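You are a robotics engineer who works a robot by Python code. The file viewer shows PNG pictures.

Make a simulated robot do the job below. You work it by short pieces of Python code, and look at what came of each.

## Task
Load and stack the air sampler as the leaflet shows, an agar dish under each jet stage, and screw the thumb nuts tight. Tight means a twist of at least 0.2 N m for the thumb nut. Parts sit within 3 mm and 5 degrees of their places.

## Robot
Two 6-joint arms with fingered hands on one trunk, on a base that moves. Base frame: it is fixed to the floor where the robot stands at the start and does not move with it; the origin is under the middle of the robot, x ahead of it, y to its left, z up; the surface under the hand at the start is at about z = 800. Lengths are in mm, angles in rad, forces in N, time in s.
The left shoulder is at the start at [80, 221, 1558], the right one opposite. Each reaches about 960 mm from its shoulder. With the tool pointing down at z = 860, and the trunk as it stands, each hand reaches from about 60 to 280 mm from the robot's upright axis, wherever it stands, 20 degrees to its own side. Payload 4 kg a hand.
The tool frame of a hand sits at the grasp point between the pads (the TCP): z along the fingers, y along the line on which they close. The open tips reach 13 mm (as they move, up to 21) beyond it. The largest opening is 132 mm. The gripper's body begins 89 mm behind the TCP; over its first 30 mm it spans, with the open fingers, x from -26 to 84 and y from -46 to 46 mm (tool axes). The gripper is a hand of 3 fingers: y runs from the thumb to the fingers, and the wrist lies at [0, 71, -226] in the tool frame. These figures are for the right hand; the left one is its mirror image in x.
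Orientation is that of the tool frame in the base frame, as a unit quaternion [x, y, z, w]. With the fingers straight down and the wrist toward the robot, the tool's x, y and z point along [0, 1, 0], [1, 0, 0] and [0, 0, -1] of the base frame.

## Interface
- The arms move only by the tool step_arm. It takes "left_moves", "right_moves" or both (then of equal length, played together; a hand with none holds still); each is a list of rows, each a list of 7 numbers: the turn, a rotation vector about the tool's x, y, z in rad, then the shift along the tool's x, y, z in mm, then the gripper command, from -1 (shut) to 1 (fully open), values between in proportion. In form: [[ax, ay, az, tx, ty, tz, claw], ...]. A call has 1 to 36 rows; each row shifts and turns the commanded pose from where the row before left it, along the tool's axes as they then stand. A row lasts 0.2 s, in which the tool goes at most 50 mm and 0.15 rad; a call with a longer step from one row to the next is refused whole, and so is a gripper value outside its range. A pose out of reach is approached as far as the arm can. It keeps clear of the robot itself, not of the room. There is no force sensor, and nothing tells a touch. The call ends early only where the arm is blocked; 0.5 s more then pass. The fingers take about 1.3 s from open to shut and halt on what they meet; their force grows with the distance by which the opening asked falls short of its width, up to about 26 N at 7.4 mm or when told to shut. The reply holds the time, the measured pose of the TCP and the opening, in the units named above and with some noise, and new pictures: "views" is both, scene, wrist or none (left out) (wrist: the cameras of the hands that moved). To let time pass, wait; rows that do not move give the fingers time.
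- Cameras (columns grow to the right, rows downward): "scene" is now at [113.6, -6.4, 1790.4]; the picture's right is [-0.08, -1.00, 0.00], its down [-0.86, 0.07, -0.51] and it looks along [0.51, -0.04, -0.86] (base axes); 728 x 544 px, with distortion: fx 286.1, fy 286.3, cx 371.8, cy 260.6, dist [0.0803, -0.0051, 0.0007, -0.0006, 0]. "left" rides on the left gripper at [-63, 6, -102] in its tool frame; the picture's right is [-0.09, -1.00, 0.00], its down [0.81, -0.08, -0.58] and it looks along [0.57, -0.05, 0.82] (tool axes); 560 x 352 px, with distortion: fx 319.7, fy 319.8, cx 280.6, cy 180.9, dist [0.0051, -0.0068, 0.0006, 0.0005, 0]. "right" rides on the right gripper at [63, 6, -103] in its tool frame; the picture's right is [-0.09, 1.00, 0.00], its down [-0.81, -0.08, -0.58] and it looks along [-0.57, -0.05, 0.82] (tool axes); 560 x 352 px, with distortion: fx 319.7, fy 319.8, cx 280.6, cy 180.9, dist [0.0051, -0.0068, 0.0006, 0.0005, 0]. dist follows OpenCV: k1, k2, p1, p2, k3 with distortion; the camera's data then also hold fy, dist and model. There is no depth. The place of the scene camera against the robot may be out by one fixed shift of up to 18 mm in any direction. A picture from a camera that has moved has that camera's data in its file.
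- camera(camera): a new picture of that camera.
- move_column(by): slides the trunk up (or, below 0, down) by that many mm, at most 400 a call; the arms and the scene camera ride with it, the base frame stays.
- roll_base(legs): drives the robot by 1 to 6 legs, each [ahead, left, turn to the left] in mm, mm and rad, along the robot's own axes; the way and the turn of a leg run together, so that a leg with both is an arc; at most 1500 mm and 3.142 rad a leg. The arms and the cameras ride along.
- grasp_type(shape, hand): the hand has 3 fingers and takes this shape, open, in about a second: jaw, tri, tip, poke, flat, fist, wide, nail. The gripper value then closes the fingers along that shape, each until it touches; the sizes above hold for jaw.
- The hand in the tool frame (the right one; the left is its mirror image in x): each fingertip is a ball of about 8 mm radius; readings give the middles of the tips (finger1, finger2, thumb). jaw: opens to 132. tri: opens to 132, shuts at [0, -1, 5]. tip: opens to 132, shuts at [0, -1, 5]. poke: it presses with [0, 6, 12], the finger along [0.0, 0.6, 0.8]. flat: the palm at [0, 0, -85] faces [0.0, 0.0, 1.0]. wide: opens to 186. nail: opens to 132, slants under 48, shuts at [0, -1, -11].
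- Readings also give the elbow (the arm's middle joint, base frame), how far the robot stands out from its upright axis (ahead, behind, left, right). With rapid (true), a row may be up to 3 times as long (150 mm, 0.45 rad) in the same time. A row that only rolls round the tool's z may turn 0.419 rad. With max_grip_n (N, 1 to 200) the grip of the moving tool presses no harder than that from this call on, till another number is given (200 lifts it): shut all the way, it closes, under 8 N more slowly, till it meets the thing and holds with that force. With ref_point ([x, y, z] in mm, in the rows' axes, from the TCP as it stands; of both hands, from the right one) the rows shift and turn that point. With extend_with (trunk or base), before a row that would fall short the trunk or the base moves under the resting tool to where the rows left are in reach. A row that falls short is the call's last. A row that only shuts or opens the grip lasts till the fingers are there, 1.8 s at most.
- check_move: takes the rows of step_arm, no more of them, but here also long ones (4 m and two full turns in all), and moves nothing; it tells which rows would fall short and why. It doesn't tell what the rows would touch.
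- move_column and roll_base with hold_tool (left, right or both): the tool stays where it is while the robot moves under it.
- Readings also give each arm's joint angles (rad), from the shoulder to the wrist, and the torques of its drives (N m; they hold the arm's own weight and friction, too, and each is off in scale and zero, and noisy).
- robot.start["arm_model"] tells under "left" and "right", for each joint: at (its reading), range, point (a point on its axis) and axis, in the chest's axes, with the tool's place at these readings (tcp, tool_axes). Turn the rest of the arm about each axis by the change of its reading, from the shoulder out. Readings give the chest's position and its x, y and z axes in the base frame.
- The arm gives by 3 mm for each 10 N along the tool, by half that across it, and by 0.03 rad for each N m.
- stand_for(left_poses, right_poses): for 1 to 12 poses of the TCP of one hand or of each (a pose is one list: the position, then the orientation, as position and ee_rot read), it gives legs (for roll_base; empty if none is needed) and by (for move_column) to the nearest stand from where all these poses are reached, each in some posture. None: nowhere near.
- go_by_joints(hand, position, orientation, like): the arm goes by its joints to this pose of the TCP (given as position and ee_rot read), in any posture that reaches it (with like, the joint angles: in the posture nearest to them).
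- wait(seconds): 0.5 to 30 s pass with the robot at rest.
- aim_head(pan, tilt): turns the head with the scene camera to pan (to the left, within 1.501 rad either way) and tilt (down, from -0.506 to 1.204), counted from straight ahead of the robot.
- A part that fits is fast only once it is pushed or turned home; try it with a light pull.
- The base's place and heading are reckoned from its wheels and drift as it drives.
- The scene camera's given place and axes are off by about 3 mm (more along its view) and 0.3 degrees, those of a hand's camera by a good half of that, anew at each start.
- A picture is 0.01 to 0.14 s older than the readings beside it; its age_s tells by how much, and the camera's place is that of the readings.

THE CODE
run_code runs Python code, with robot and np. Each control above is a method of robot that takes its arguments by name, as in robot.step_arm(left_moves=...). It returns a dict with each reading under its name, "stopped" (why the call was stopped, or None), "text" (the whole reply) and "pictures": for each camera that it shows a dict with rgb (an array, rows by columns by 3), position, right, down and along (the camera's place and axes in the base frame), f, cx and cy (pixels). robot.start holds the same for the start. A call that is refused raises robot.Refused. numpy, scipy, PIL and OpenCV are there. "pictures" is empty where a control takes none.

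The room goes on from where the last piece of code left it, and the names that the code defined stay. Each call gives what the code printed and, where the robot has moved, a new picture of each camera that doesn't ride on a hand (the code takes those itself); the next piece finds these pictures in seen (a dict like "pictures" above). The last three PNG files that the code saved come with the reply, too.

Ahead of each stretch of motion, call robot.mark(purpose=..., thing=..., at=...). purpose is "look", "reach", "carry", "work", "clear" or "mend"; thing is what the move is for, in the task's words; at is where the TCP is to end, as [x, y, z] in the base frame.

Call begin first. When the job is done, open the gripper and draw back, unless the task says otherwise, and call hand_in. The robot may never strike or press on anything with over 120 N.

Request:
begin()

```text
The code runs in /workdir/runs/start0.
time: 0.0
left_position: [637.7, 245.3, 984.9]
left_ee_rot: [0.707, 0.707, -0.001, -0.001]
left_width: 132.1
left_shape: jaw
left_fingertips: [[-11.6, 73.8, 4.8], [11.6, 74.1, 4.9], [-0.1, -75.1, 3.6]]
left_joint angles: [0.038, 0.826, 0.0, 0.503, -0.028, -2.025, -0.042]
left_joint torques: [0.6, 26.94, 1.76, 8.0, -0.5, -0.13, 0.39]
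left_elbow: [378.0, 230.9, 1331.2]
right_position: [602.0, -221.7, 941.3]
right_ee_rot: [0.707, 0.707, -0.001, -0.001]
right_width: 132.1
right_shape: jaw
right_fingertips: [[12.5, 74.1, 5.3], [-12.4, 74.4, 5.3], [-0.2, -74.9, 3.5]]
right_joint angles: [0.0, 0.675, 0.0, 0.653, 0.0, -2.025, 0.0]
right_joint torques: [-1.12, 20.92, 1.78, 8.38, 0.01, -0.31, 0.16]
right_elbow: [344.6, -220.2, 1288.2]
trunk travel left (down, up): [-811.0, 29.0]
robot x, y, heading: [-0.5, 4.2, 0.002]
stands out: [764.0, 290.0, 295.0, 292.0]
chest position: [5.9, -0.6, 1558.8]
chest axes: [[1.0, 0.0, -0.0037], [0.0, 1.0, -0.0001], [0.0037, 0.0001, 1.0]]
head pan, tilt: [-0.084, 1.028]
at 0 s; pictures: scene
```

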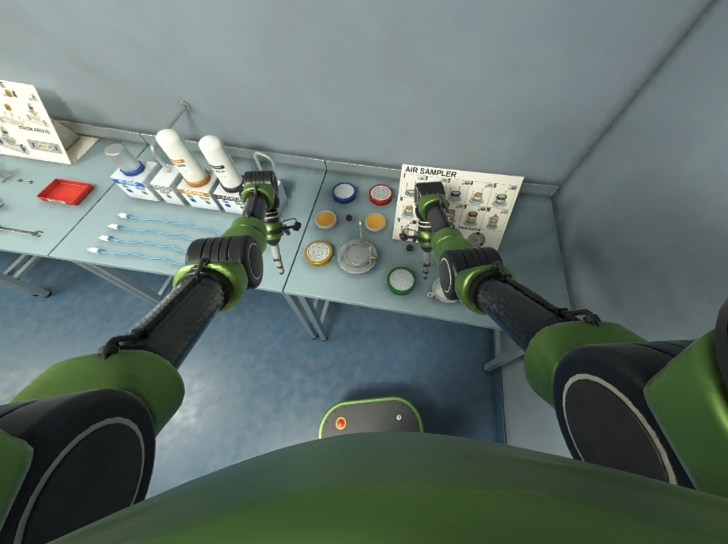

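```python
from PIL import Image
import cv2
print(robot.start.keys())
print(robot.start['arm_model'])
def save(p,name,scale=1,crop=None):
    im=Image.fromarray(p['rgb'])
    if crop: im=im.crop(crop)
    if scale!=1: im=im.resize((int(im.width*scale),int(im.height*scale)),Image.LANCZOS)
    im.save(name)
s=robot.camera(camera='scene'); print(s.keys(), s['pictures']['scene'].keys())
S0=s['pictures']['scene']
R0=robot.camera(camera='right')['pictures']['right']
L0=robot.camera(camera='left')['pictures']['left']
save(S0,'s.png',5,(290,150,550,320))
save(R0,'r.png',2.5)
save(L0,'l.png',2.5)
print({k:v for k,v in S0.items() if k!='rgb'})
print({k:v for k,v in R0.items() if k!='rgb'})
```

```text
dict_keys(['stopped', 'text', 'time', 'left_position', 'left_ee_rot', 'left_width', 'left_shape', 'left_fingertips', 'left_joint angles', 'left_joint torques', 'left_elbow', 'right_position', 'right_ee_rot', 'right_width', 'right_shape', 'right_fingertips', 'right_joint angles', 'right_joint torques', 'right_elbow', 'trunk travel left (down, up)', 'robot x, y, heading', 'stands out', 'chest position', 'chest axes', 'head pan, tilt', 'pictures', 'arm_model'])
{'left': {'at': [0.03822, 0.82537, 0.0, 0.50335, -0.0274, -2.02545, -0.04136], 'range': [[-1.8675, 1.8675], [-1.15192, 2.16421], [0.0, 0.0], [0.03491, 2.56563], [-2.86234, 2.86234], [-2.00713, 2.00713], [-3.00197, 3.00197]], 'point': [[73.8, 220.7, 104.0], [74.2, 220.7, 0.4], [157.1, 223.9, -75.6], [376.1, 232.3, -224.9], [473.4, 236.0, -287.6], [699.2, 244.6, -342.5], [654.5, 244.6, -396.4]], 'axis': [[-0.0037, -0.0001, 1.0], [0.0383, -0.9993, 0.0001], [0.0, 0.0, 0.0], [0.0383, -0.9993, 0.0001], [-0.971, -0.0372, 0.2361], [0.0318, -0.9991, -0.0265], [0.6392, 0.0, 0.769]], 'slides': [False, False, False, False, False, False, False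], 'tcp': [629.6, 244.7, -568.5], 'tool_axes': [[0.0, 1.0, 0.0], [1.0, 0.0, 0.0047], [0.0047, 0.0, -1.0]]}, 'right': {'at': [0.0, 0.67544, 0.0, 0.65345, 0.0, -2.02441, 0.0], 'range': [[-1.8675, 1.8675], [-1.15192, 2.16421], [0.0, 0.0], [0.03491, 2.56563], [-2.86234, 2.86234], [-2.00713, 2.00713], [-3.00197, 3.00197]], 'point': [[73.8, -220.9, 104.0], [74.2, -220.9, 0.4], [144.8, -220.9, -87.1], [339.2, -220.9, -267.5], [436.6, -220.9, -330.2], [662.6, -220.9, -385.1], [618.0, -220.9, -439.0]], 'axis': [[0.0037, 0.0001, -1.0], [0.0, -1.0, -0.0001], [0.0, 0.0, 0.0], [0.0, -1.0, -0.0001], [0.9717, 0.0, -0.236], [0.0, -1.0, 0.0], [-0.638, 0.0, -0.7701]], 'slides': [False, False, False, False, False, False, False], 'tcp': [593.3, -220.9, -611.2], 'tool_axes': [[0.0, 1.0, 0.0], [1.0, 0.0, 0.0063], [0.0063, 0.0, -1.0]]}}
dict_keys(['stopped', 'text', 'taken', 'pictures']) dict_keys(['position', 'right', 'down', 'along', 'f', 'cx', 'cy', 'fy', 'dist', 'model', 'age_s', 'rgb'])
{'position': array([ 113.6,   -6.4, 1790.4]), 'right': array([-8.440e-02, -9.964e-01,  4.000e-04]), 'down': array([-0.8552,  0.0722, -0.5132]), 'along': array([ 0.5113, -0.0436, -0.8583]), 'f': 286.1, 'cx': 371.8, 'cy': 260.6, 'fy': 286.3, 'dist': array([ 0.0803, -0.0051,  0.0007, -0.0006,  0.    ]), 'model': 'radial', 'age_s': 0.041}
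{'position': array([ 607.3, -159. , 1044. ]), 'right': array([ 9.956e-01, -9.370e-02, -4.000e-04]), 'down': array([-0.0765, -0.8152,  0.5742]), 'along': array([-0.0541, -0.5717, -0.8187]), 'f': 319.7, 'cx': 280.6, 'cy': 180.9, 'fy': 319.8, 'dist': array([ 0.0051, -0.0068,  0.0006,  0.0005,  0.    ]), 'model': 'radial', 'age_s': 0.036}
at 0 s; pictures: s.png, r.png, l.png
```

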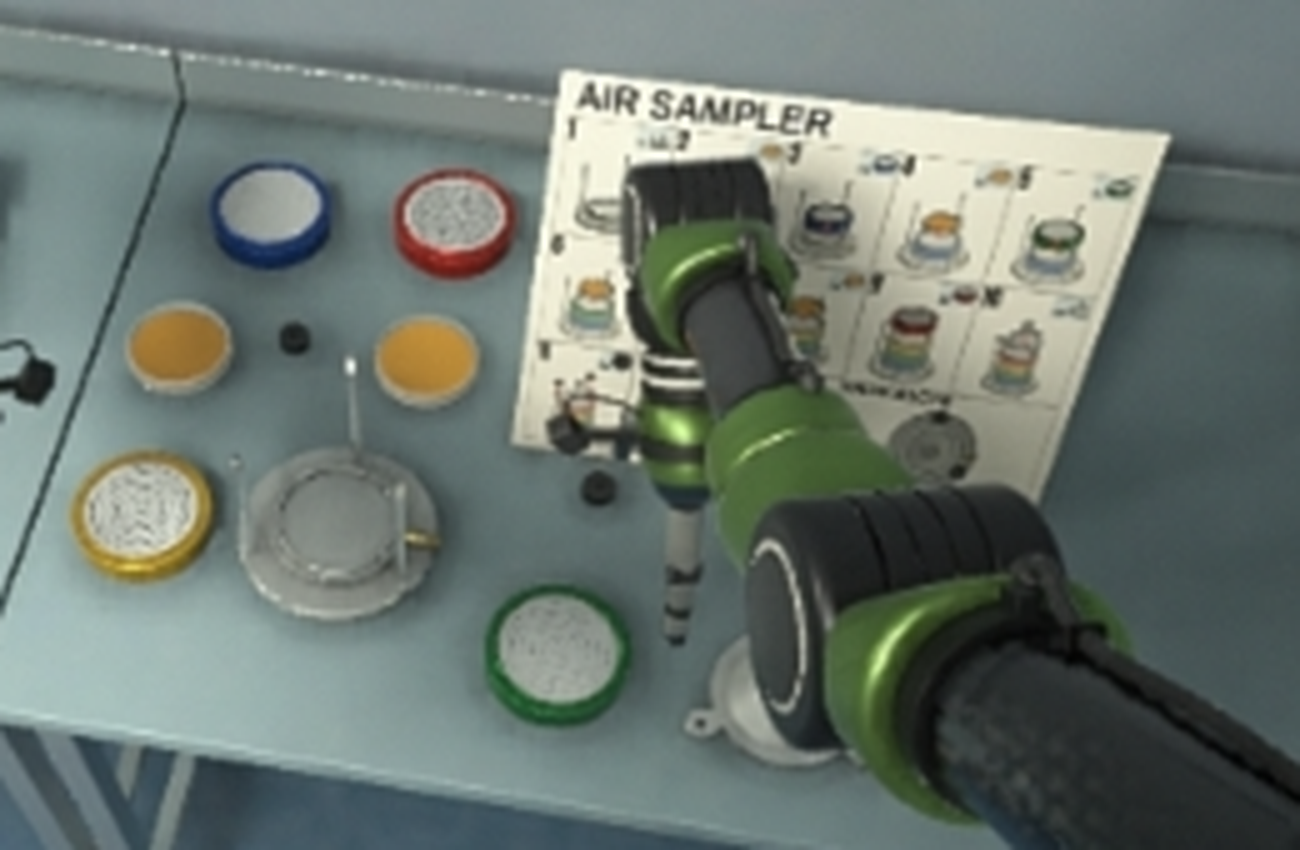

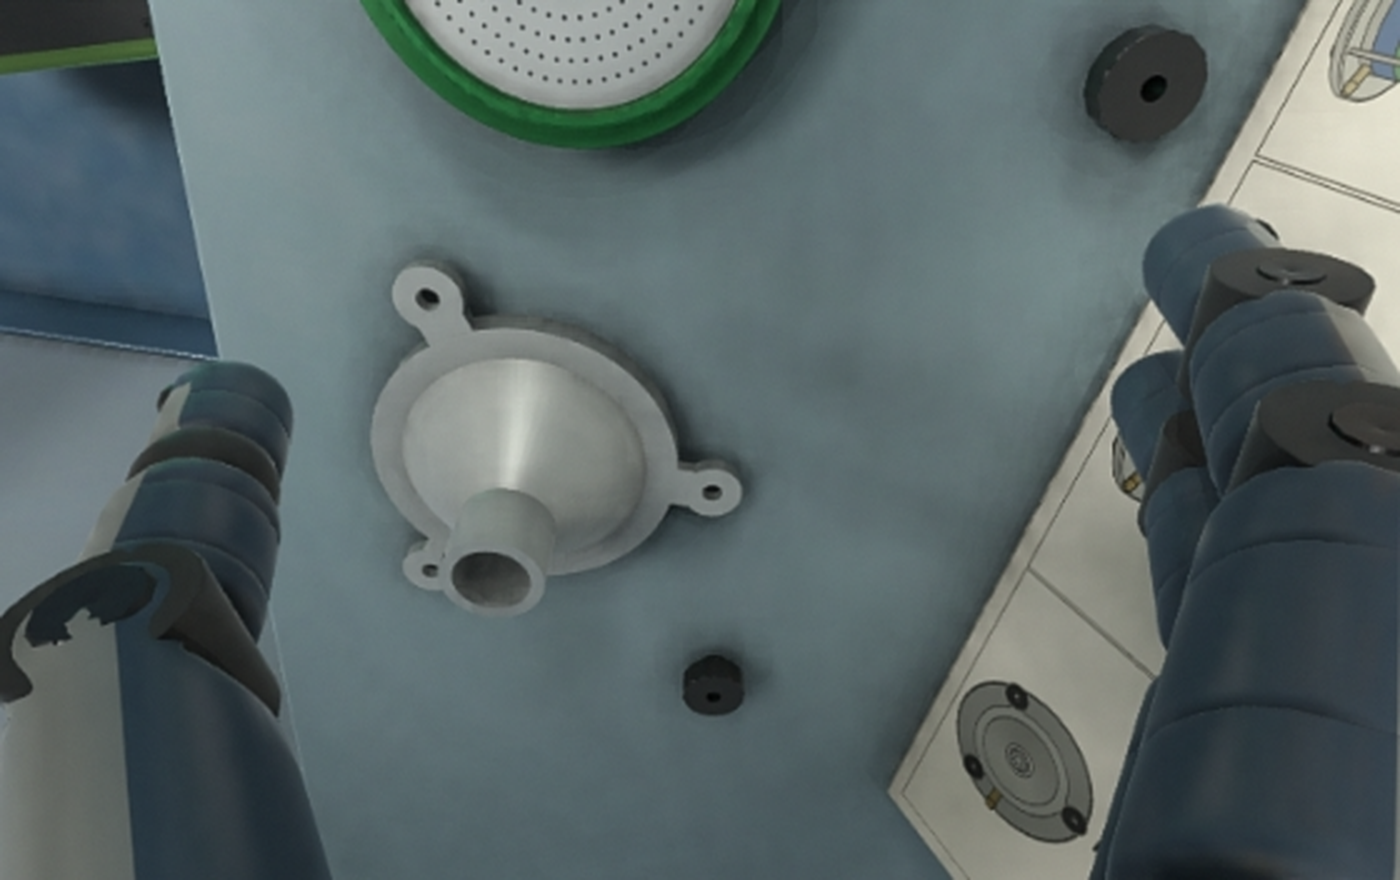

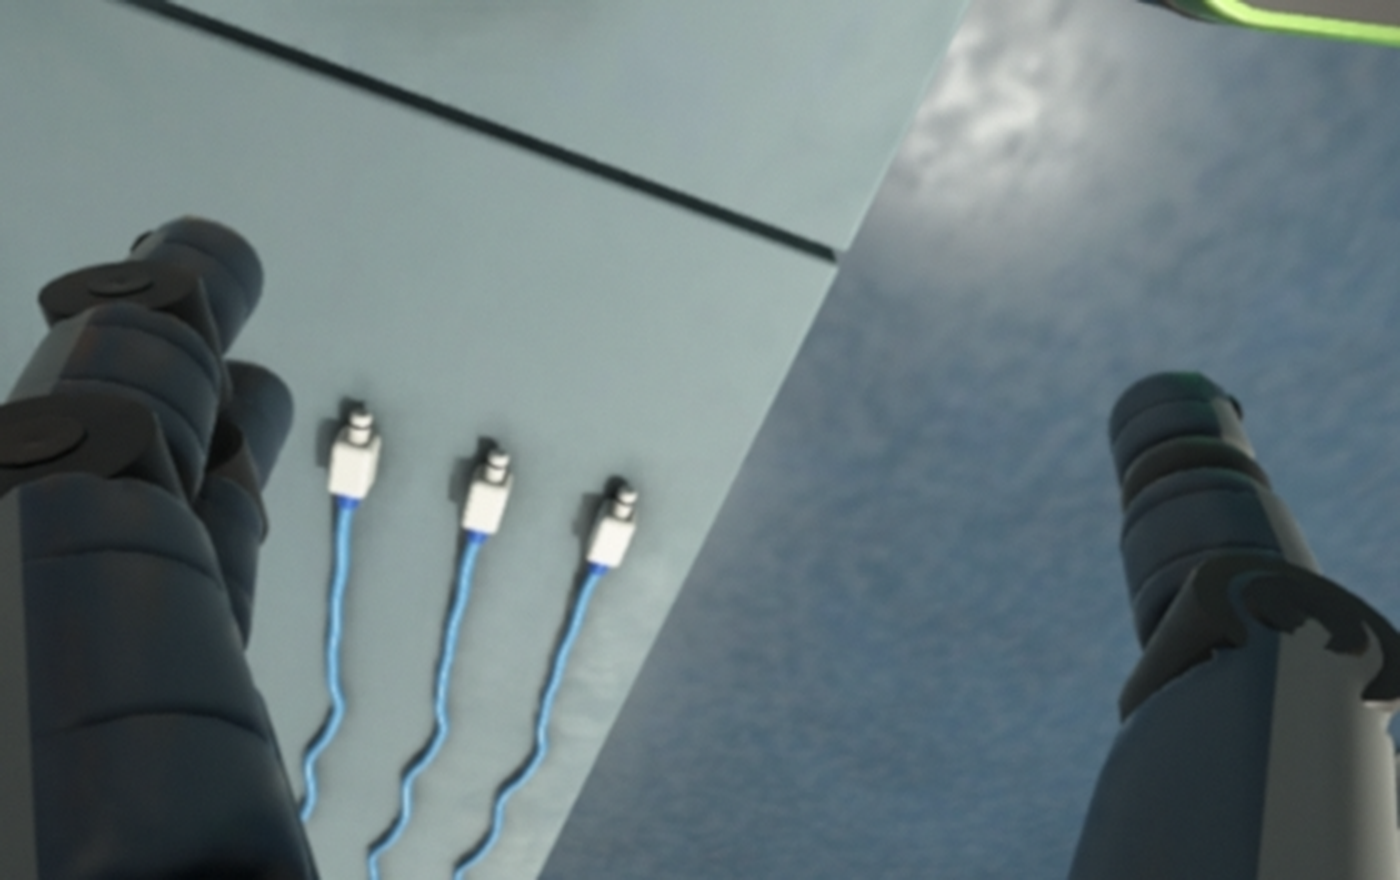

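```python
from scipy.spatial.transform import Rotation as Rot
def Kof(p): return np.array([[p['f'],0,p['cx']],[0,p.get('fy',p['f']),p['cy']],[0,0,1.]])
def Rof(p):
    M=np.array([p['right'],p['down'],p['along']],float)
    U,_,Vt=np.linalg.svd(M); return U@Vt
def ray(p,uv):
    n=cv2.undistortPoints(np.array(uv,float).reshape(-1,1,2),Kof(p),np.array(p['dist'],float)).reshape(-1,2)
    d=np.c_[n,np.ones(len(n))]@Rof(p)
    return d/np.linalg.norm(d,axis=1)[:,None]
def onz(p,uv,z):
    d=ray(p,uv); o=np.array(p['position'],float)
    return o+d*((z-o[2])/d[:,2])[:,None]
def proj(p,X):
    X=np.array(X,float).reshape(-1,3)
    c=(X-np.array(p['position']))@Rof(p).T
    uv,_=cv2.projectPoints(c,np.zeros(3),np.zeros(3),Kof(p),np.array(p['dist'],float))
    return uv.reshape(-1,2)
def avg(cam,n=8):
    ps=[robot.camera(camera=cam)['pictures'][cam] for i in range(n)]
    p=dict(ps[0]); p['rgb']=np.clip(np.mean([q['rgb'].astype(float) for q in ps],0)+.5,0,255).astype(np.uint8)
    for k in ['position','right','down','along']: p[k]=np.mean([q[k] for q in ps],0)
    return p
S0=avg('scene',12)
np.set_printoptions(precision=1,suppress=True)
for n,uv,z in [('blue',(272,205),825),('red',(455,213),825),('dishL',(180,345),815),('dishR',(427,357),815),('yel',(142,510),825),('green',(558,648),825),('base',(340,520),820),('nut1',(294,336),812),('nut2',(598,486),812)]:
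    u=np.array(uv)/5+[290,150]-0.5
    print(n,onz(S0,u,z))
for n,uv,z in [('nut2',(1153,88),812),('nut3',(713,696),812),('ear1',(428,297),812),('ear2',(712,491),812),('ear3',(430,570),812),('top',(492,578),870)]:
    print(n,onz(R0,np.array(uv)/2.5-0.5,z))
save(S0,'s.png',10,(295,170,425,300))
save(S0,'s2.png',10,(390,155,530,260))
save(S0,'s3.png',2)
```

```text
blue [[1071.8   40.2  825. ]]
red [[1048.3 -125.8  825. ]]
dishL [[923.5 126.1 815. ]]
dishR [[892.8 -86.2 815. ]]
yel [[749.1 155.5 825. ]]
green [[ 598.3 -159.   825. ]]
base [[729.6  -1.4 820. ]]
nut1 [[928.   27.4 812. ]]
nut2 [[ 749.7 -214.1  812. ]]
nut2 [[ 723.4 -213.   812. ]]
nut3 [[ 584.1 -454.   812. ]]
ear1 [[ 512.2 -253.6  812. ]]
ear2 [[ 593.8 -338.   812. ]]
ear3 [[ 479.5 -366.8  812. ]]
top [[ 528.9 -319.8  870. ]]
at 0 s; pictures: s.png, s2.png, s3.png
```

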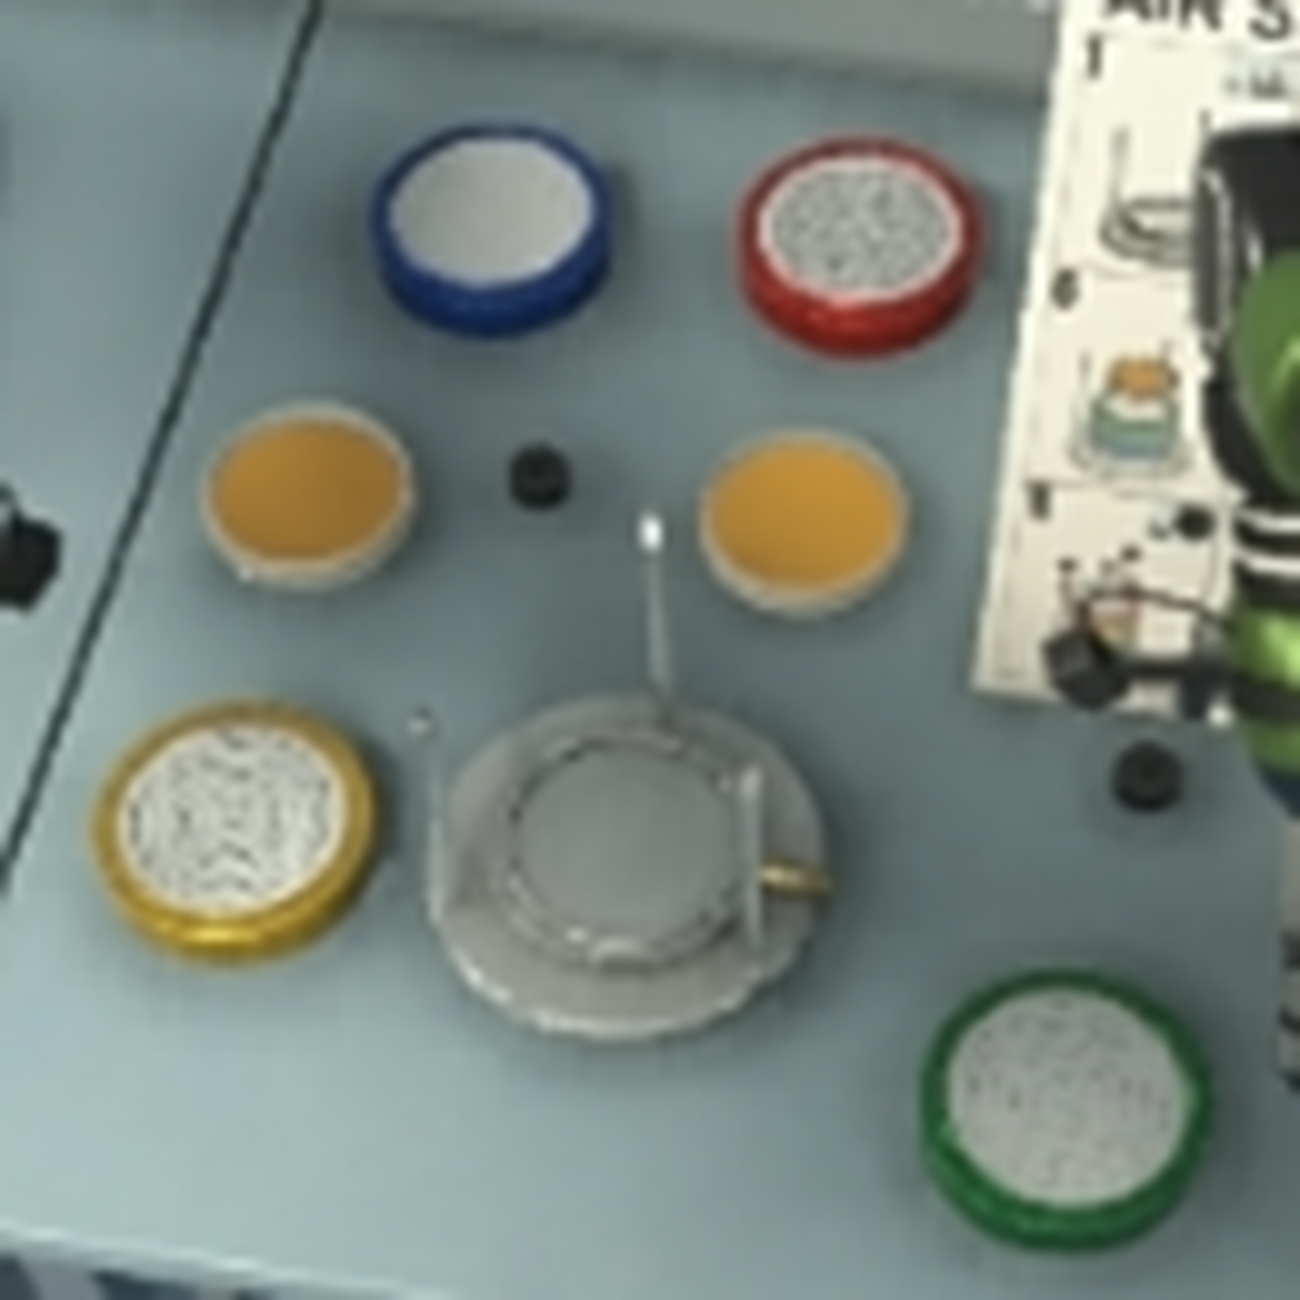

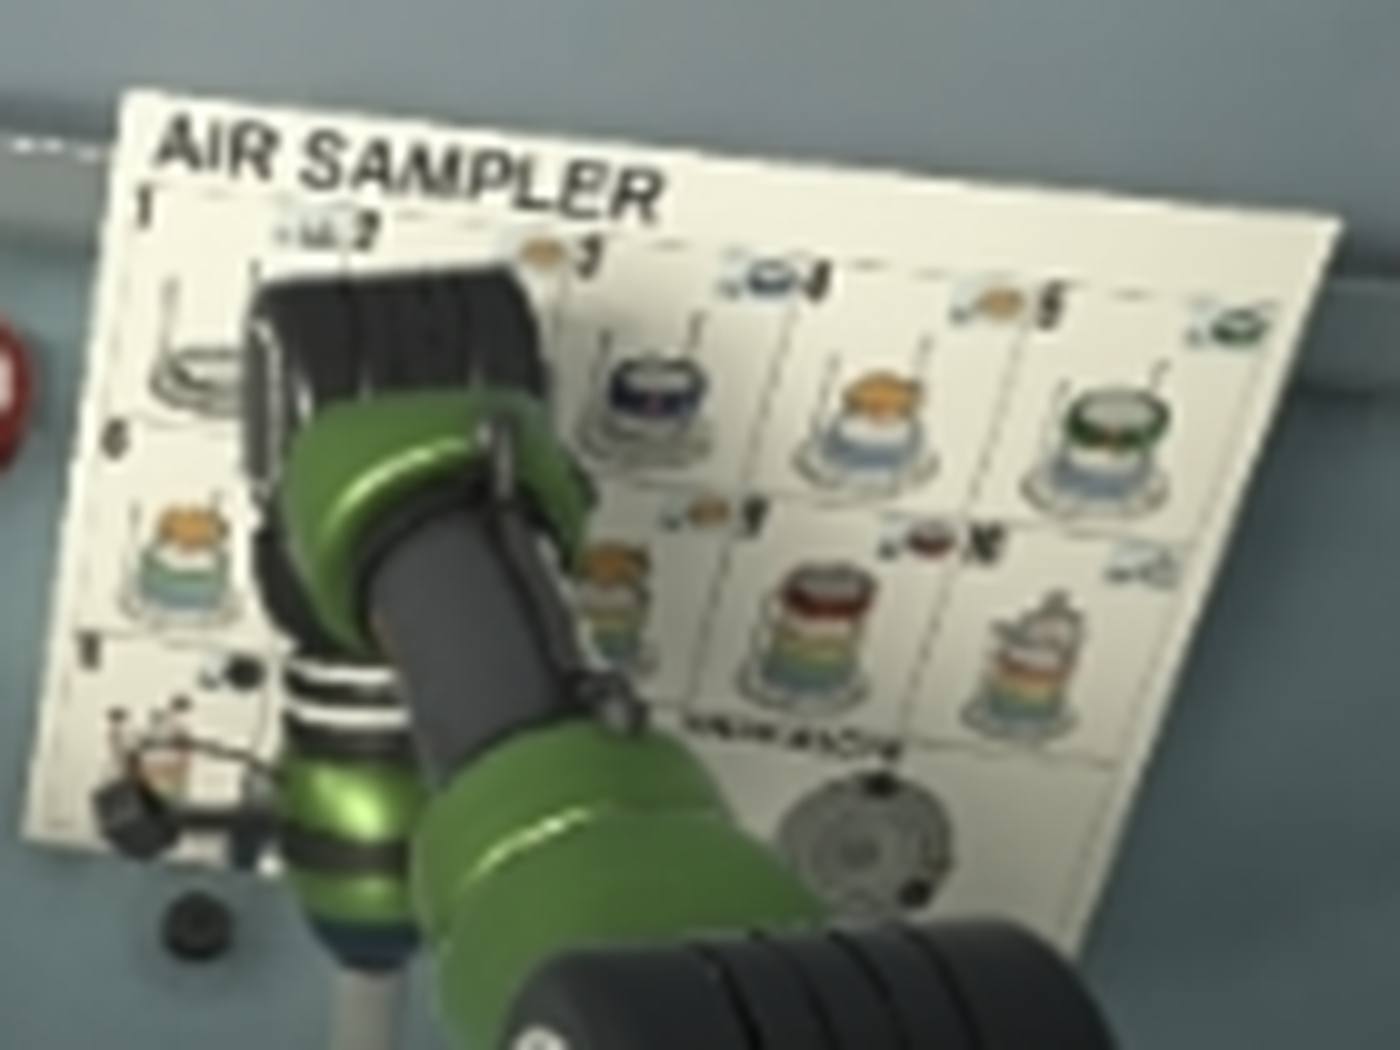

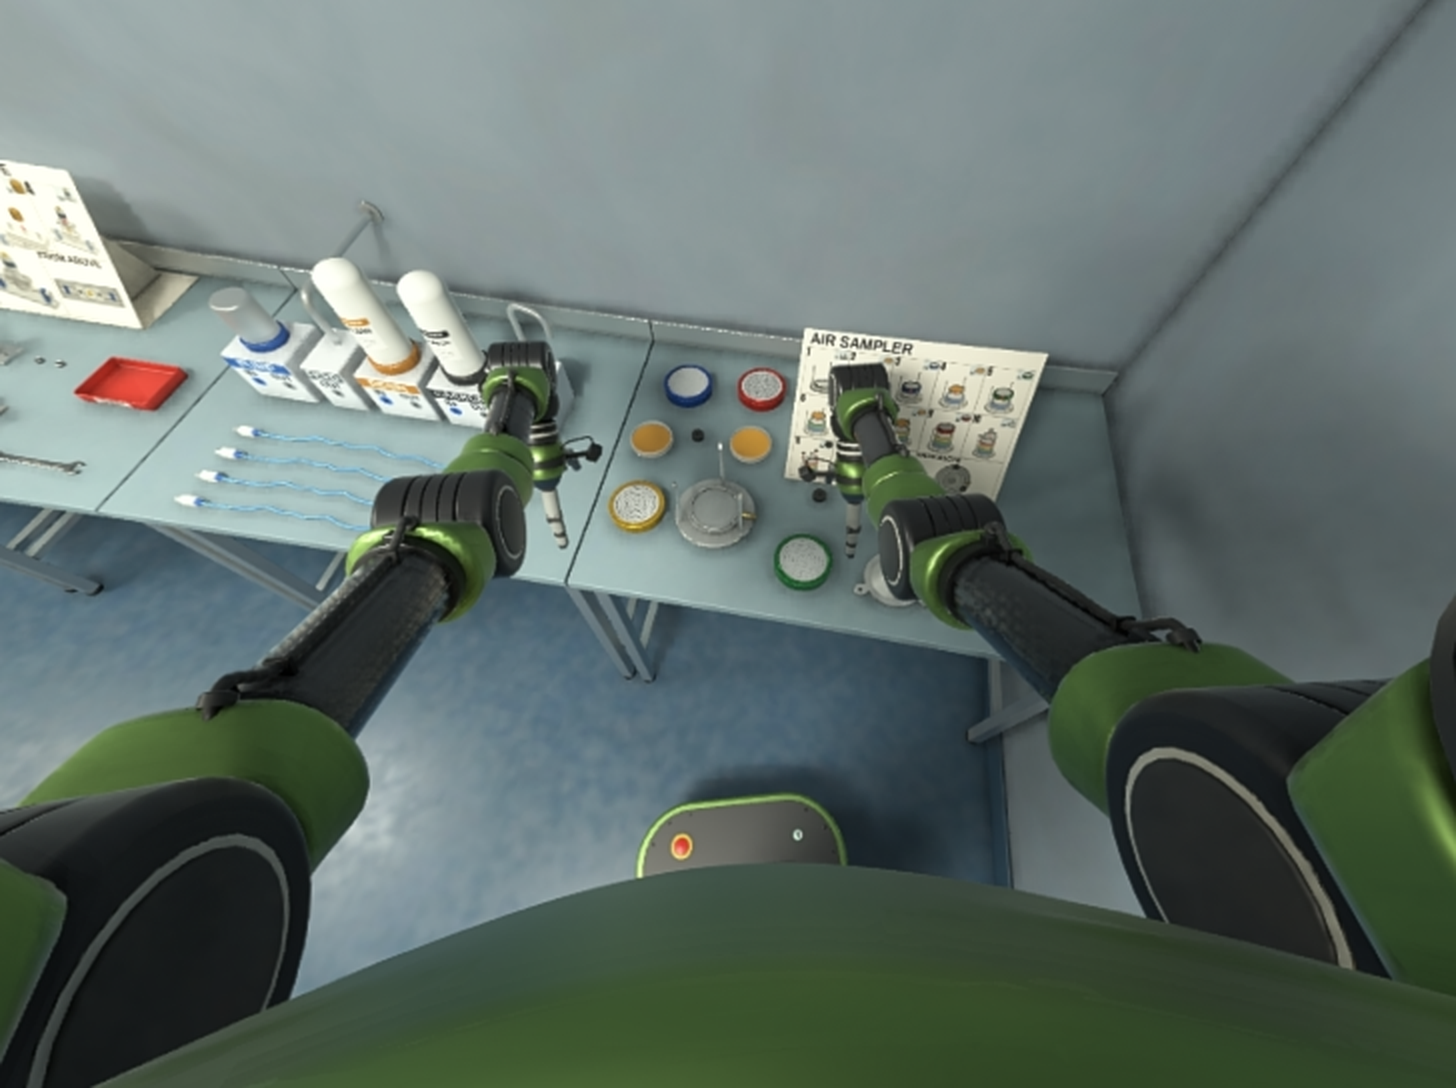

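```python
for n,uv,z in [('edge L',(567,583),800),('edge R',(1145,672),800),('edge mid',(800,625),800),('back L',(650,345),800),('backR',(1103,393),800),('leg foot',(645,680),0),('leg foot2',(628,675),0),('legR foot',(972,740),0),('base front',(745,797),250),('base front',(745,797),350),('leaf BL',(785,477),800),('wall corner',(1000,760),0)]:
    print(n,onz(S0,np.array(uv)/2-0.25,z))
print(onz(R0,np.array([(150,10),(215,350),(300,740),(890,790),(1300,5),(1030,510)])/2.5,800))
AM=robot.start['arm_model']
def fk(hand,q):
    m=AM[hand]; R=np.eye(3); t=np.zeros(3); pts=[]
    for i in range(7):
        a=np.array(m['axis'][i],float); p=np.array(m['point'][i],float)
        pts.append(R@p+t)
        if np.linalg.norm(a)<.5: continue
        Ri=Rot.from_rotvec(a/np.linalg.norm(a)*(q[i]-m['at'][i])).as_matrix()
        t=R@(p-Ri@p)+t; R=R@Ri
    T=np.array(m['tool_axes'],float).T
    U,_,Vt=np.linalg.svd(T); T=U@Vt
    return R@np.array(m['tcp'])+t, R@T, pts
print(fk('right',AM['right']['at']))
save(S0,'s.png',5,(260,270,540,450))
```

```text
edge L [[598.1 286.2 800. ]]
edge R [[ 353.2 -705.7  800. ]]
edge mid [[ 477.7 -139.4  800. ]]
back L [[1224.3  130.   800. ]]
backR [[ 971.9 -889.8  800. ]]
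leg foot [[636.1 257.3   0. ]]
leg foot2 [[656.5 310.    0. ]]
legR foot [[ 386.4 -697.2    0. ]]
base front [[264.1 -22.1 250. ]]
base front [[254.3 -21.1 350. ]]
leaf BL [[ 806.  -152.2  800. ]]
wall corner [[ 329.5 -759.3    0. ]]
[[ 457.  -170.8  800. ]
 [ 429.4 -271.2  800. ]
 [ 375.5 -484.9  800. ]
 [ 669.9 -555.6  800. ]
 [ 764.4 -198.6  800. ]
 [ 716.8 -368.9  800. ]]
(array([ 593.3, -220.9, -611.2]), array([[ 0.,  1.,  0.],
       [ 1.,  0.,  0.],
       [ 0.,  0., -1.]]), [array([  73.8, -220.9,  104. ]), array([  74.2, -220.9,    0.4]), array([ 144.8, -220.9,  -87.1]), array([ 339.2, -220.9, -267.5]), array([ 436.6, -220.9, -330.2]), array([ 662.6, -220.9, -385.1]), array([ 618. , -220.9, -439. ])])
at 0 s; pictures: s.png
```

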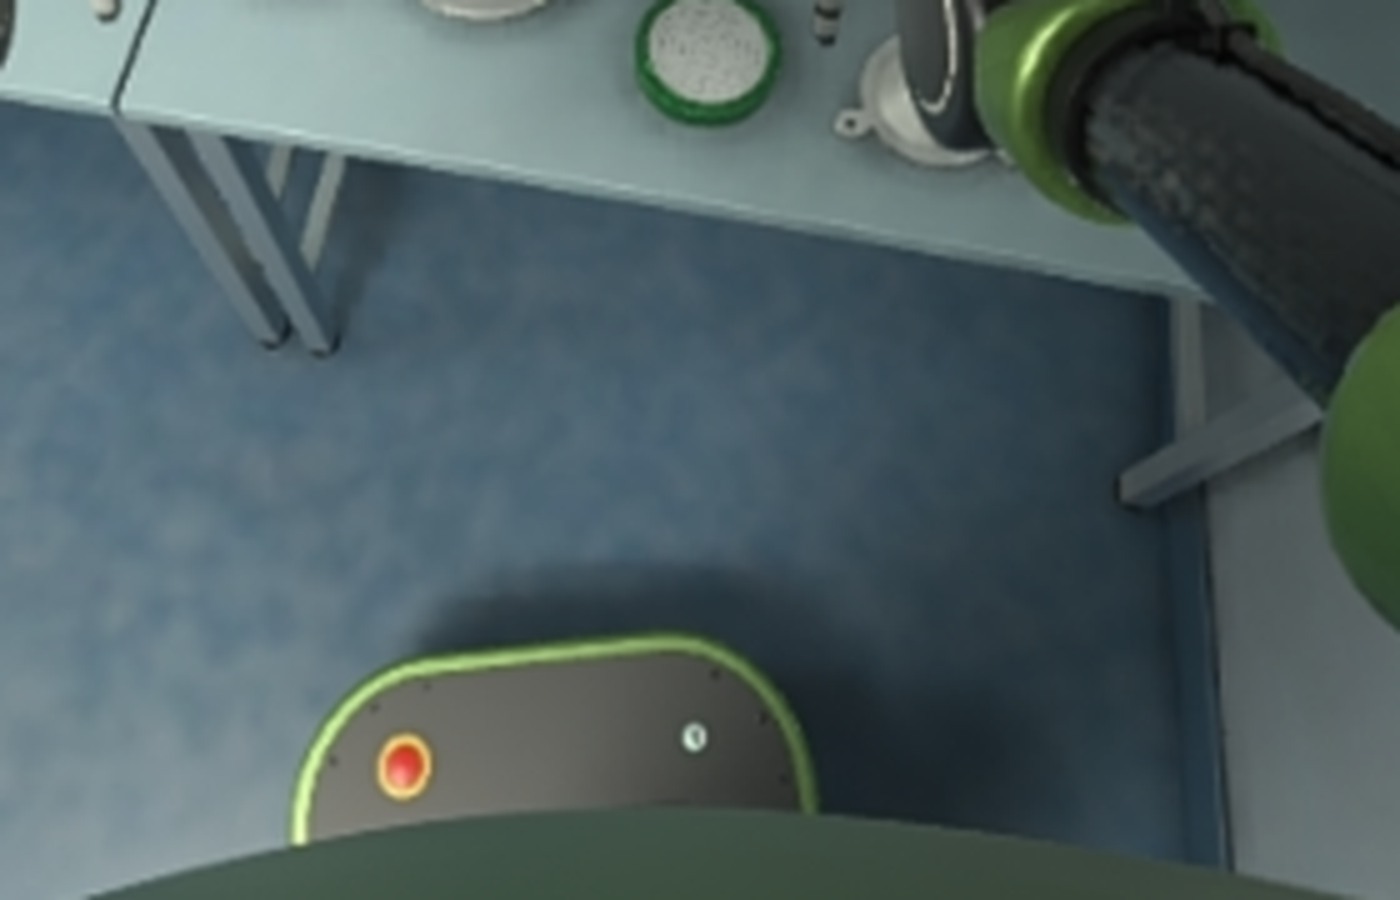

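```python
def Rdown(psi):  # psi deg: direction of tool y in the base frame
    c,s=np.cos(np.radians(psi)),np.sin(np.radians(psi))
    y=np.array([c,s,0]); z=np.array([0,0,-1.]); return np.array([np.cross(y,z),y,z]).T
IDX=[0,1,3,4,5,6]
def _geo(hand):
    q=np.zeros(7); p,R,pts=fk(hand,q)
    return dict(p=p,R=R,pts=pts,w=R.T@(pts[5]-p))
GEO={h:_geo(h) for h in ['left','right']}
def axes_at(hand,q):
    m=AM[hand]; R=np.eye(3); out=[]
    for i in range(7):
        a=np.array(m['axis'][i],float)
        if np.linalg.norm(a)<.5: out.append(a); continue
        a/=np.linalg.norm(a); out.append(R@a); R=R@Rot.from_rotvec(a*(q[i]-m['at'][i])).as_matrix()
    return out
for h in GEO: GEO[h]['ax']=axes_at(h,np.zeros(7))
def ik(hand,p,R):
    "p,R in chest frame; both wrist solutions or [] "
    g=GEO[hand]; pts=g['pts']; ax=g['ax']
    W=p+R@g['w']; S=pts[1]; d=W-S
    az=np.arctan2(d[1],d[0]); q1=az*np.sign(ax[0][2])
    u=pts[3]-S; v=pts[5]-pts[3]
    l1=np.hypot(u[0],u[2]); l2=np.hypot(v[0],v[2]); a1=np.arctan2(u[2],u[0]); a2=np.arctan2(v[2],v[0])
    r=np.hypot(d[0],d[1]); D=np.hypot(r,d[2])
    c=(D*D-l1*l1-l2*l2)/(2*l1*l2)
    if abs(c)>1: return []
    b=np.arccos(c); th1=np.arctan2(d[2],r)-np.arctan2(l2*np.sin(b),l1+l2*np.cos(b))
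    q2=th1-a1; q4=b-(a2-a1)
    Ra=Rot.from_rotvec(ax[0]*q1).as_matrix()@Rot.from_rotvec(ax[1]*(q2+q4)).as_matrix()
    M=Ra.T@R@g['R'].T
    e1=ax[4]; e2=ax[5]-e1*(ax[5]@e1); e2/=np.linalg.norm(e2); B=np.array([e1,e2,np.cross(e1,e2)]).T
    s7=np.sign(ax[6]@e1)
    off=np.arctan2(-(s7*ax[6])@B[:,2],(s7*ax[6])@e1)
    e=Rot.from_matrix(B.T@M@B@Rot.from_rotvec([0,off,0]).as_matrix()).as_euler('XYX')
    wrap=lambda a:(a+np.pi)%(2*np.pi)-np.pi
    return [np.array([q1,q2,0,q4,wrap(a),bb-off,wrap(cc*s7)]) for a,bb,cc in [(e[0]+np.pi,-e[1],e[2]+np.pi),e]]
def margin(hand,q):
    r=np.array(AM[hand]['range']); m=np.minimum(q-r[:,0],r[:,1]-q); return m[IDX].min(), IDX[m[IDX].argmin()]+1
np.set_printoptions(precision=2,suppress=True)
for h in ['left','right']:
    q=np.array([.3,.5,0,1.0,.6,-1.2,2.0]); p,R,_=fk(h,q); print(ik(h,p,R))
def tochest(p,R,stand):
    X,Y,hd,Z=stand; Rz=Rot.from_euler('z',hd,degrees=True).as_matrix()
    return Rz.T@(np.array(p,float)-[X,Y,Z]),Rz.T@R
def yawset(hand,p,stand,m0=0.06):
    out=[]
    for psi in range(0,360,5):
        s=ik(hand,*tochest(p,Rdown(psi),stand))
        out.append(bool(s) and margin(hand,s[0])[0]>m0)
    rs=[];st=None
    for i,o in enumerate(out+[False]):
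        if o and st is None: st=i
        if not o and st is not None: rs.append((st*5,(i-1)*5)); st=None
    return rs
T={'blue':(1058,40,818),'red':(1035,-126,818),'dishL':(908,126,812),'dishR':(878,-86,812),'yellow':(735,155,818),'green':(585,-159,818),'cone':(529,-320,860),'nut1':(914,27,808),'nut2':(723,-213,808),'nut3':(584,-454,808),'base':(715,0,830),'basehi':(715,0,1030),'rodF':(780,-17,970),'rodL':(698,65,970),'rodR':(667,-48,970)}
for stand in [(300,30,0,1300),(300,30,0,1400),(300,30,0,1500)]:
    print(stand)
    for k,p in T.items(): print('  ',k,yawset('right',p,stand),'| L',yawset('left',p,stand))
```

```text
[array([ 0.3,  0.5,  0. ,  1. ,  0.6, -1.2,  2. ]), array([ 0.3 ,  0.5 ,  0.  ,  1.  , -2.54,  1.2 , -1.14])]
[array([ 0.3,  0.5,  0. ,  1. ,  0.6, -1.2,  2. ]), array([ 0.3 ,  0.5 ,  0.  ,  1.  , -2.54,  1.2 , -1.14])]
(300, 30, 0, 1300)
   blue [(155, 190), (210, 240)] | L [(115, 150), (175, 210)]
   red [(95, 175), (195, 280)] | L []
   dishL [(80, 200), (225, 340)] | L [(70, 155), (180, 265)]
   dishR [(100, 180), (205, 285)] | L [(30, 135), (160, 265)]
   yellow [(135, 210), (235, 315)] | L [(85, 150), (180, 245)]
   green [(115, 165), (215, 265)] | L [(30, 105), (130, 205)]
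   cone [] | L [(10, 90), (120, 200)]
   nut1 [(95, 190), (215, 310)] | L [(50, 145), (170, 265)]
   nut2 [(95, 165), (190, 255)] | L [(20, 115), (140, 235)]
   nut3 [(50, 115), (140, 210)] | L [(90, 95), (115, 125)]
   base [(130, 195), (220, 285)] | L [(65, 130), (155, 225)]
   basehi [] | L []
   rodF [(155, 185), (220, 250)] | L [(90, 130), (165, 200)]
   rodL [(175, 200), (235, 260)] | L [(115, 130), (170, 185)]
   rodR [] | L [(90, 115), (150, 175)]
(300, 30, 0, 1400)
   blue [] | L []
   red [(135, 175), (195, 240)] | L []
   dishL [(125, 200), (220, 295)] | L [(25, 155), (180, 310)]
   dishR [(70, 180), (205, 310)] | L [(50, 135), (155, 245)]
   yellow [(110, 215), (235, 340)] | L [(65, 155), (175, 265)]
   green [(95, 180), (195, 285)] | L [(10, 105), (130, 225)]
   cone [(55, 130), (150, 225)] | L [(0, 95), (115, 245), (325, 355)]
   nut1 [(85, 190), (210, 320)] | L [(40, 145), (170, 275)]
   nut2 [(75, 165), (185, 280)] | L [(5, 115), (135, 245)]
   nut3 [(30, 120), (140, 230)] | L []
   base [(110, 200), (220, 310)] | L [(40, 135), (155, 245)]
   basehi [(155, 195), (225, 265)] | L [(85, 125), (160, 200)]
   rodF [(130, 190), (220, 275)] | L [(70, 130), (160, 225)]
   rodL [(145, 205), (235, 290)] | L [(80, 135), (165, 220)]
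   rodR [(140, 190), (220, 270)] | L [(65, 120), (150, 205)]
(300, 30, 0, 1500)
   blue [] | L []
   red [] | L []
   dishL [(200, 205), (215, 225)] | L [(80, 160), (175, 255)]
   dishR [(75, 185), (200, 310)] | L [(110, 140), (155, 185)]
   yellow [(0, 5), (85, 215), (235, 355)] | L [(35, 155), (175, 295)]
   green [(65, 180), (195, 310)] | L [(0, 110), (125, 355)]
   cone [(30, 135), (150, 250)] | L [(20, 95), (115, 190)]
   nut1 [(145, 195), (210, 260)] | L [(105, 150), (165, 210)]
   nut2 [(45, 170), (185, 310)] | L [(70, 120), (135, 185)]
   nut3 [(0, 120), (135, 260), (355, 355)] | L []
   base [(80, 200), (220, 335)] | L [(10, 135), (155, 280)]
   basehi [(130, 195), (220, 285)] | L [(65, 130), (155, 225)]
   rodF [(110, 190), (215, 295)] | L [(50, 135), (160, 245)]
   rodL [(125, 205), (230, 310)] | L [(60, 140), (160, 240)]
   rodR [(120, 195), (215, 295)] | L [(40, 125), (145, 225)]
at 0 s; pictures: none, as the robot has not moved
```

```python
f=lambda uv:np.array(uv)/10+[295,170]-0.5
c=onz(S0,f((630,860)),812)[0]; print(c)
for b,t in [((665,718),(650,525)),((443,915),(420,718)),((755,950),(752,768))]:
    B=onz(S0,f(b),812)[0]
    zs=np.arange(850,1050); e=[np.linalg.norm(proj(S0,[B[0],B[1],z])[0]-f(t)) for z in zs]
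    print(B,np.degrees(np.arctan2(*(B-c)[1::-1])),np.linalg.norm(B-c),zs[np.argmin(e)],min(e))
print(onz(S0,[(372,432),(300,442),(200,468),(450,436),(550,456)],1060))
print(onz(S0,[(319,430),(424,430),(330,408),(410,400)],250))
print(onz(S0,f([(110,840),(370,830)]),825), onz(S0,f([(203,490),(415,490)]),815))
for stand in [(305,50,0,1330),(305,50,0,1400),(305,50,0,1560)]:
    print(stand)
    for k,p in T.items(): print('  ',k,yawset('right',p,stand,0.04))
```

```text
[725.16  -0.78 812.  ]
[793.18 -19.35 812.  ] -15.264006339090168 70.5151041745942 939 0.4074332537463573
[705.69  74.76 812.  ] 104.4469066418305 78.00980293173548 947 1.4794472572222295
[679.2  -47.53 812.  ] -134.5076935532162 65.55193561301851 941 0.12471832345388531
[[ 121.89   -7.94 1060.  ]
 [ 118.86  144.32 1060.  ]
 [  98.98  337.43 1060.  ]
 [ 102.43 -172.7  1060.  ]
 [  58.66 -365.18 1060.  ]]
[[ 160.46  229.08  250.  ]
 [ 119.98 -245.52  250.  ]
 [ 241.74  179.75  250.  ]
 [ 242.22 -201.55  250.  ]]
[[743.67 204.13 825.  ]
 [739.81 101.63 825.  ]] [[927.1  172.08 815.  ]
 [919.84  80.89 815.  ]]
(305, 50, 0, 1330)
   blue [(155, 190), (205, 240)]
   red [(95, 175), (195, 270)]
   dishL [(75, 200), (220, 340)]
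   dishR [(90, 180), (200, 290)]
   yellow [(125, 210), (235, 320)]
   green [(100, 175), (190, 265)]
   cone [(60, 100), (170, 210)]
   nut1 [(85, 190), (210, 315)]
   nut2 [(85, 160), (185, 260)]
   nut3 [(35, 115), (135, 215)]
   base [(120, 195), (220, 290)]
   basehi []
   rodF [(145, 185), (215, 260)]
   rodL [(165, 200), (230, 270)]
   rodR [(160, 165), (240, 250)]
(305, 50, 0, 1400)
   blue []
   red [(125, 175), (195, 245)]
   dishL [(110, 200), (220, 305)]
   dishR [(70, 180), (200, 310)]
   yellow [(110, 210), (235, 335)]
   green [(85, 175), (190, 280)]
   cone [(45, 125), (145, 225)]
   nut1 [(70, 190), (210, 330)]
   nut2 [(70, 165), (180, 275)]
   nut3 [(20, 115), (135, 230)]
   base [(105, 195), (215, 305)]
   basehi [(150, 190), (220, 260)]
   rodF [(125, 190), (215, 275)]
   rodL [(145, 205), (230, 290)]
   rodR [(135, 190), (215, 270)]
(305, 50, 0, 1560)
   blue []
   red []
   dishL []
   dishR [(115, 185), (195, 265)]
   yellow [(120, 215), (230, 325)]
   green [(0, 180), (190, 355)]
   cone [(0, 130), (140, 270)]
   nut1 []
   nut2 [(0, 165), (180, 355)]
   nut3 [(0, 120), (135, 355)]
   base [(0, 200), (215, 355)]
   basehi [(115, 195), (220, 300)]
   rodF [(90, 190), (210, 310)]
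   rodL [(110, 205), (225, 320)]
   rodR [(100, 195), (210, 305)]
at 0 s; pictures: none, as the robot has not moved
```

```python
nT=np.array([0.968,-0.25,0]); BL=onz(S0,(392,238),800)[0]
d=ray(S0,(402,163.5))[0]; o=S0['position']
sol=np.linalg.solve(np.array([nT,[0,0,1],-d]).T,o-BL); print(BL,sol,BL+nT*sol[0]+[0,0,sol[1]])
from scipy.spatial.transform import Slerp
ST=dict(robot.start)
def pose(h,r=None):
    r=r or ST; return np.array(r[h+'_position'],float),Rot.from_quat(r[h+'_ee_rot']).as_matrix()
CMD={h:[*pose(h),1.0] for h in ['left','right']}
for h in CMD: CMD[h][1]=Rdown(0)
def chest(p,R,dz=0):
    C=np.array(ST['chest axes'],float).T; U,_,Vt=np.linalg.svd(C); C=U@Vt
    return C.T@(np.array(p,float)-np.array(ST['chest position'])-[0,0,dz]),C.T@R
def unchest(p,R):
    C=np.array(ST['chest axes'],float).T; U,_,Vt=np.linalg.svd(C); C=U@Vt
    return C@p+np.array(ST['chest position']),C@R
def torows(h,poses):
    p,R,_=CMD[h]; rows=[]
    for q,Q,g in poses:
        rows.append([*map(float,Rot.from_matrix(R.T@Q).as_rotvec()),*map(float,R.T@(np.array(q)-p)),float(g)]); p,R=np.array(q,float),Q
    return rows
def jpath(h,q0,q1,g=1.0,n=None,v=40,w=0.135):
    def mk(n):
        s=np.linspace(0,1,n+1); s=0.6*s+0.4*(3*s*s-2*s**3)
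        return [unchest(*fk(h,q0+(q1-q0)*t)[:2]) for t in s]
    if n is None:
        for n in range(2,80):
            P=mk(n)
            if all(np.linalg.norm(a[0]-b[0])<v and Rot.from_matrix(a[1].T@b[1]).magnitude()<w for a,b in zip(P,P[1:])): break
    P=mk(n); dp=CMD[h][0]-P[0][0]; dR=Rot.from_matrix(CMD[h][1]@P[0][1].T).as_rotvec()
    return [(p+dp*(1-i/n),Rot.from_rotvec(dR*(1-i/n)).as_matrix()@R,g) for i,(p,R) in enumerate(P)][1:]
CAMp=np.array([63,6,-103.]); CAMR=np.array([[-0.09,1,0],[-0.81,-0.08,-0.58],[-0.57,-0.05,0.82]])
p0,R0_=pose('right'); CAMp=R0_.T@(R0['position']-p0); CAMR=Rof(R0)@R0_; print(CAMp,CAMR)
qR0=np.array(ST['right_joint angles']); qL0=np.array(ST['left_joint angles'])
# right hand's pose for the drive: ends over the right dish
pc,Rc=chest([878-305-40,-86-50-10,1000+150],Rdown(160)); qR1=ik('right',pc,Rc)[0]; print(qR1,margin('right',qR1))
for t in np.linspace(0,1,11):
    p,R=unchest(*fk('right',qR0+(qR1-qR0)*t)[:2]); print(round(t,1),p,R[:,2],'cam',p+R@CAMp,R@CAMR[2])
for q in [[0.25,0.1,0,1.9,0,-1.9,0],[0.3,0.0,0,2.0,0,-1.9,0],[0.5,0.2,0,1.7,0,-1.9,0]]:
    p,R,pts=fk('left',np.array(q)); print(unchest(p,R)[0],R[:,2],pts[3]+ST['chest position'],pts[5]+ST['chest position'])
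```

```text
[ 807.37 -151.29  800.  ] [ 162.37  251.71 1142.  ] [ 964.54 -191.88 1051.71]
[  62.7     5.01 -102.71] [[-0.09  1.   -0.  ]
 [-0.82 -0.08 -0.57]
 [-0.57 -0.05  0.82]]
[-0.25  0.18  0.    2.05 -0.37 -1.62 -2.68] (np.float64(0.3255951952193863), 7)
0.0 [ 596.38 -221.56  945.13] [ 0. -0. -1.] cam [ 601.27 -158.85 1047.85] [-0.05 -0.57 -0.82]
0.1 [ 618.77 -192.72  955.66] [ 0.11  0.14 -0.98] cam [ 596.66 -145.33 1064.16] [ 0.18 -0.45 -0.87]
0.2 [ 631.5  -164.75  972.11] [ 0.16  0.27 -0.95] cam [ 587.01 -136.8  1080.49] [ 0.38 -0.29 -0.88]
0.3 [ 634.5  -139.81  992.13] [ 0.17  0.38 -0.91] cam [ 574.28 -133.66 1096.25] [ 0.53 -0.1  -0.84]
0.4 [ 628.86 -119.88 1013.67] [ 0.13  0.45 -0.88] cam [ 560.51 -135.79 1111.55] [ 0.6   0.09 -0.79]
0.5 [ 616.53 -106.47 1035.28] [ 0.08  0.48 -0.87] cam [ 547.45 -142.54 1127.11] [ 0.62  0.27 -0.74]
0.6 [ 599.94 -100.5  1056.34] [ 0.01  0.47 -0.88] cam [ 536.28 -152.88 1144.15] [ 0.58  0.42 -0.7 ]
0.7 [ 581.59 -102.19 1077.1 ] [-0.04  0.41 -0.91] cam [ 527.41 -165.48 1164.08] [ 0.5   0.52 -0.69]
0.8 [ 563.58 -111.1  1098.57] [-0.07  0.3  -0.95] cam [ 520.42 -178.94 1188.25] [ 0.41  0.58 -0.71]
0.9 [ 547.28 -126.23 1122.3 ] [-0.05  0.16 -0.99] cam [ 514.17 -191.94 1217.65] [ 0.31  0.58 -0.75]
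1.0 [ 533.1  -146.19 1150.01] [ 0. -0. -1.] cam [ 506.94 -203.4  1252.73] [ 0.24  0.52 -0.82]
[ 578.34  347.4  1089.31] [ 0.7   0.18 -0.7 ] [ 154.35  238.79 1190.18] [ 470.53  319.58 1299.18]
[ 535.78  361.14 1083.65] [ 0.69  0.21 -0.7 ] [ 117.77  231.4  1184.38] [ 429.51  327.91 1293.36]
[ 552.67  478.36 1055.34] [ 0.57  0.31 -0.76] [ 179.46  273.74 1199.63] [ 473.94  434.72 1275.4 ]
at 0 s; pictures: none, as the robot has not moved
```

```python
from scipy.optimize import least_squares
LC=np.array([835,-385,935.])
def res(x):
    q=np.insert(x,2,0); p,R=unchest(*fk('right',q)[:2]); c=p+R@CAMp; d=LC-c; D=np.linalg.norm(d); d/=D
    want=R@(CAMR[2]-0.12*CAMR[1]); want/=np.linalg.norm(want)
    return np.r_[10*(want-d),(q-(qR0+(qR1-qR0)*0.45))[IDX]*[2,2,2,1,1,1],(D-400)/50]
x=least_squares(res,(qR0+(qR1-qR0)*0.45)[IDX]).x; qV=np.insert(x,2,0); print(qR0,qV,qR1)
p,R=unchest(*fk('right',qV)[:2]); print(p,R[:,2],R[:,1],p+R@CAMp,R@CAMR[2])
qL1=np.array([0.3,0.05,0,2.0,0,-1.9,0])
Pr=jpath('right',qR0,qV); n=len(Pr); Pl=jpath('left',qL0,qL1); print(n,len(Pl)); n=max(n,len(Pl))
Pr=jpath('right',qR0,qV,n=n); Pl=jpath('left',qL0,qL1,n=n)
for a,b in zip(Pr,Pl): print(a[0],a[1][:,1],b[0])
r=robot.check_move(right_moves=torows('right',Pr),left_moves=torows('left',Pl)); print(r['text'])
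```

```text
[ 0.    0.68  0.    0.65  0.   -2.02  0.  ] [-0.01  0.57  0.    1.39 -0.64 -2.05 -1.03] [-0.25  0.18  0.    2.05 -0.37 -1.62 -2.68]
[ 674.68 -283.19 1134.59] [ 0.32 -0.05 -0.94] [0.62 0.76 0.17] [ 599.78 -234.03 1215.09] [ 0.64 -0.45 -0.62]
9 8
[ 615.67 -225.97  953.13] [1.   0.08 0.05] [643.79 257.01 981.56]
[ 631.56 -231.51  969.7 ] [0.98 0.17 0.1 ] [648.49 272.29 980.63]
[ 647.27 -238.08  990.64] [0.95 0.28 0.15] [649.35 289.92 984.41]
[ 660.81 -245.49 1015.06] [0.9  0.39 0.19] [644.64 308.39 994.41]
[ 670.78 -253.51 1041.62] [0.84 0.5  0.22] [ 633.76  326.09 1011.04]
[ 676.61 -261.81 1068.64] [0.77 0.59 0.22] [ 617.37  341.57 1033.34]
[ 678.51 -269.94 1094.33] [0.71 0.67 0.21] [ 597.33  353.86 1059.16]
[ 677.39 -277.29 1116.87] [0.66 0.72 0.19] [ 576.41  362.58 1085.32]
[ 674.68 -283.19 1134.59] [0.62 0.76 0.17] [ 557.9   367.98 1108.08]
right hand would fall short: row 2, 3, 4, 5, 6, 7, 8, 9 (row 2: joint 5 at its end (1 is at the shoulder); short by 24.0 mm and 0.105 rad; no clear posture reaches the last pose from here; it does with the base 0.0 mm ahead and 100.0 to the left; it does with the tool turned by [0.192, -0.175, 0.07] rad about the base axes; with extend_with the robot looks for a place from which the rows are in reach)
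left fingertips at the last pose, as now bent (base frame): [[609.0, 372.0, 1162.0], [601.0, 394.0, 1162.0], [510.0, 354.0, 1051.0]]
right fingertips at the last pose, as now bent (base frame): [[710.0, -218.0, 1142.0], [727.0, -234.0, 1149.0], [626.0, -340.0, 1120.0]]
at 0 s; pictures: scene
```

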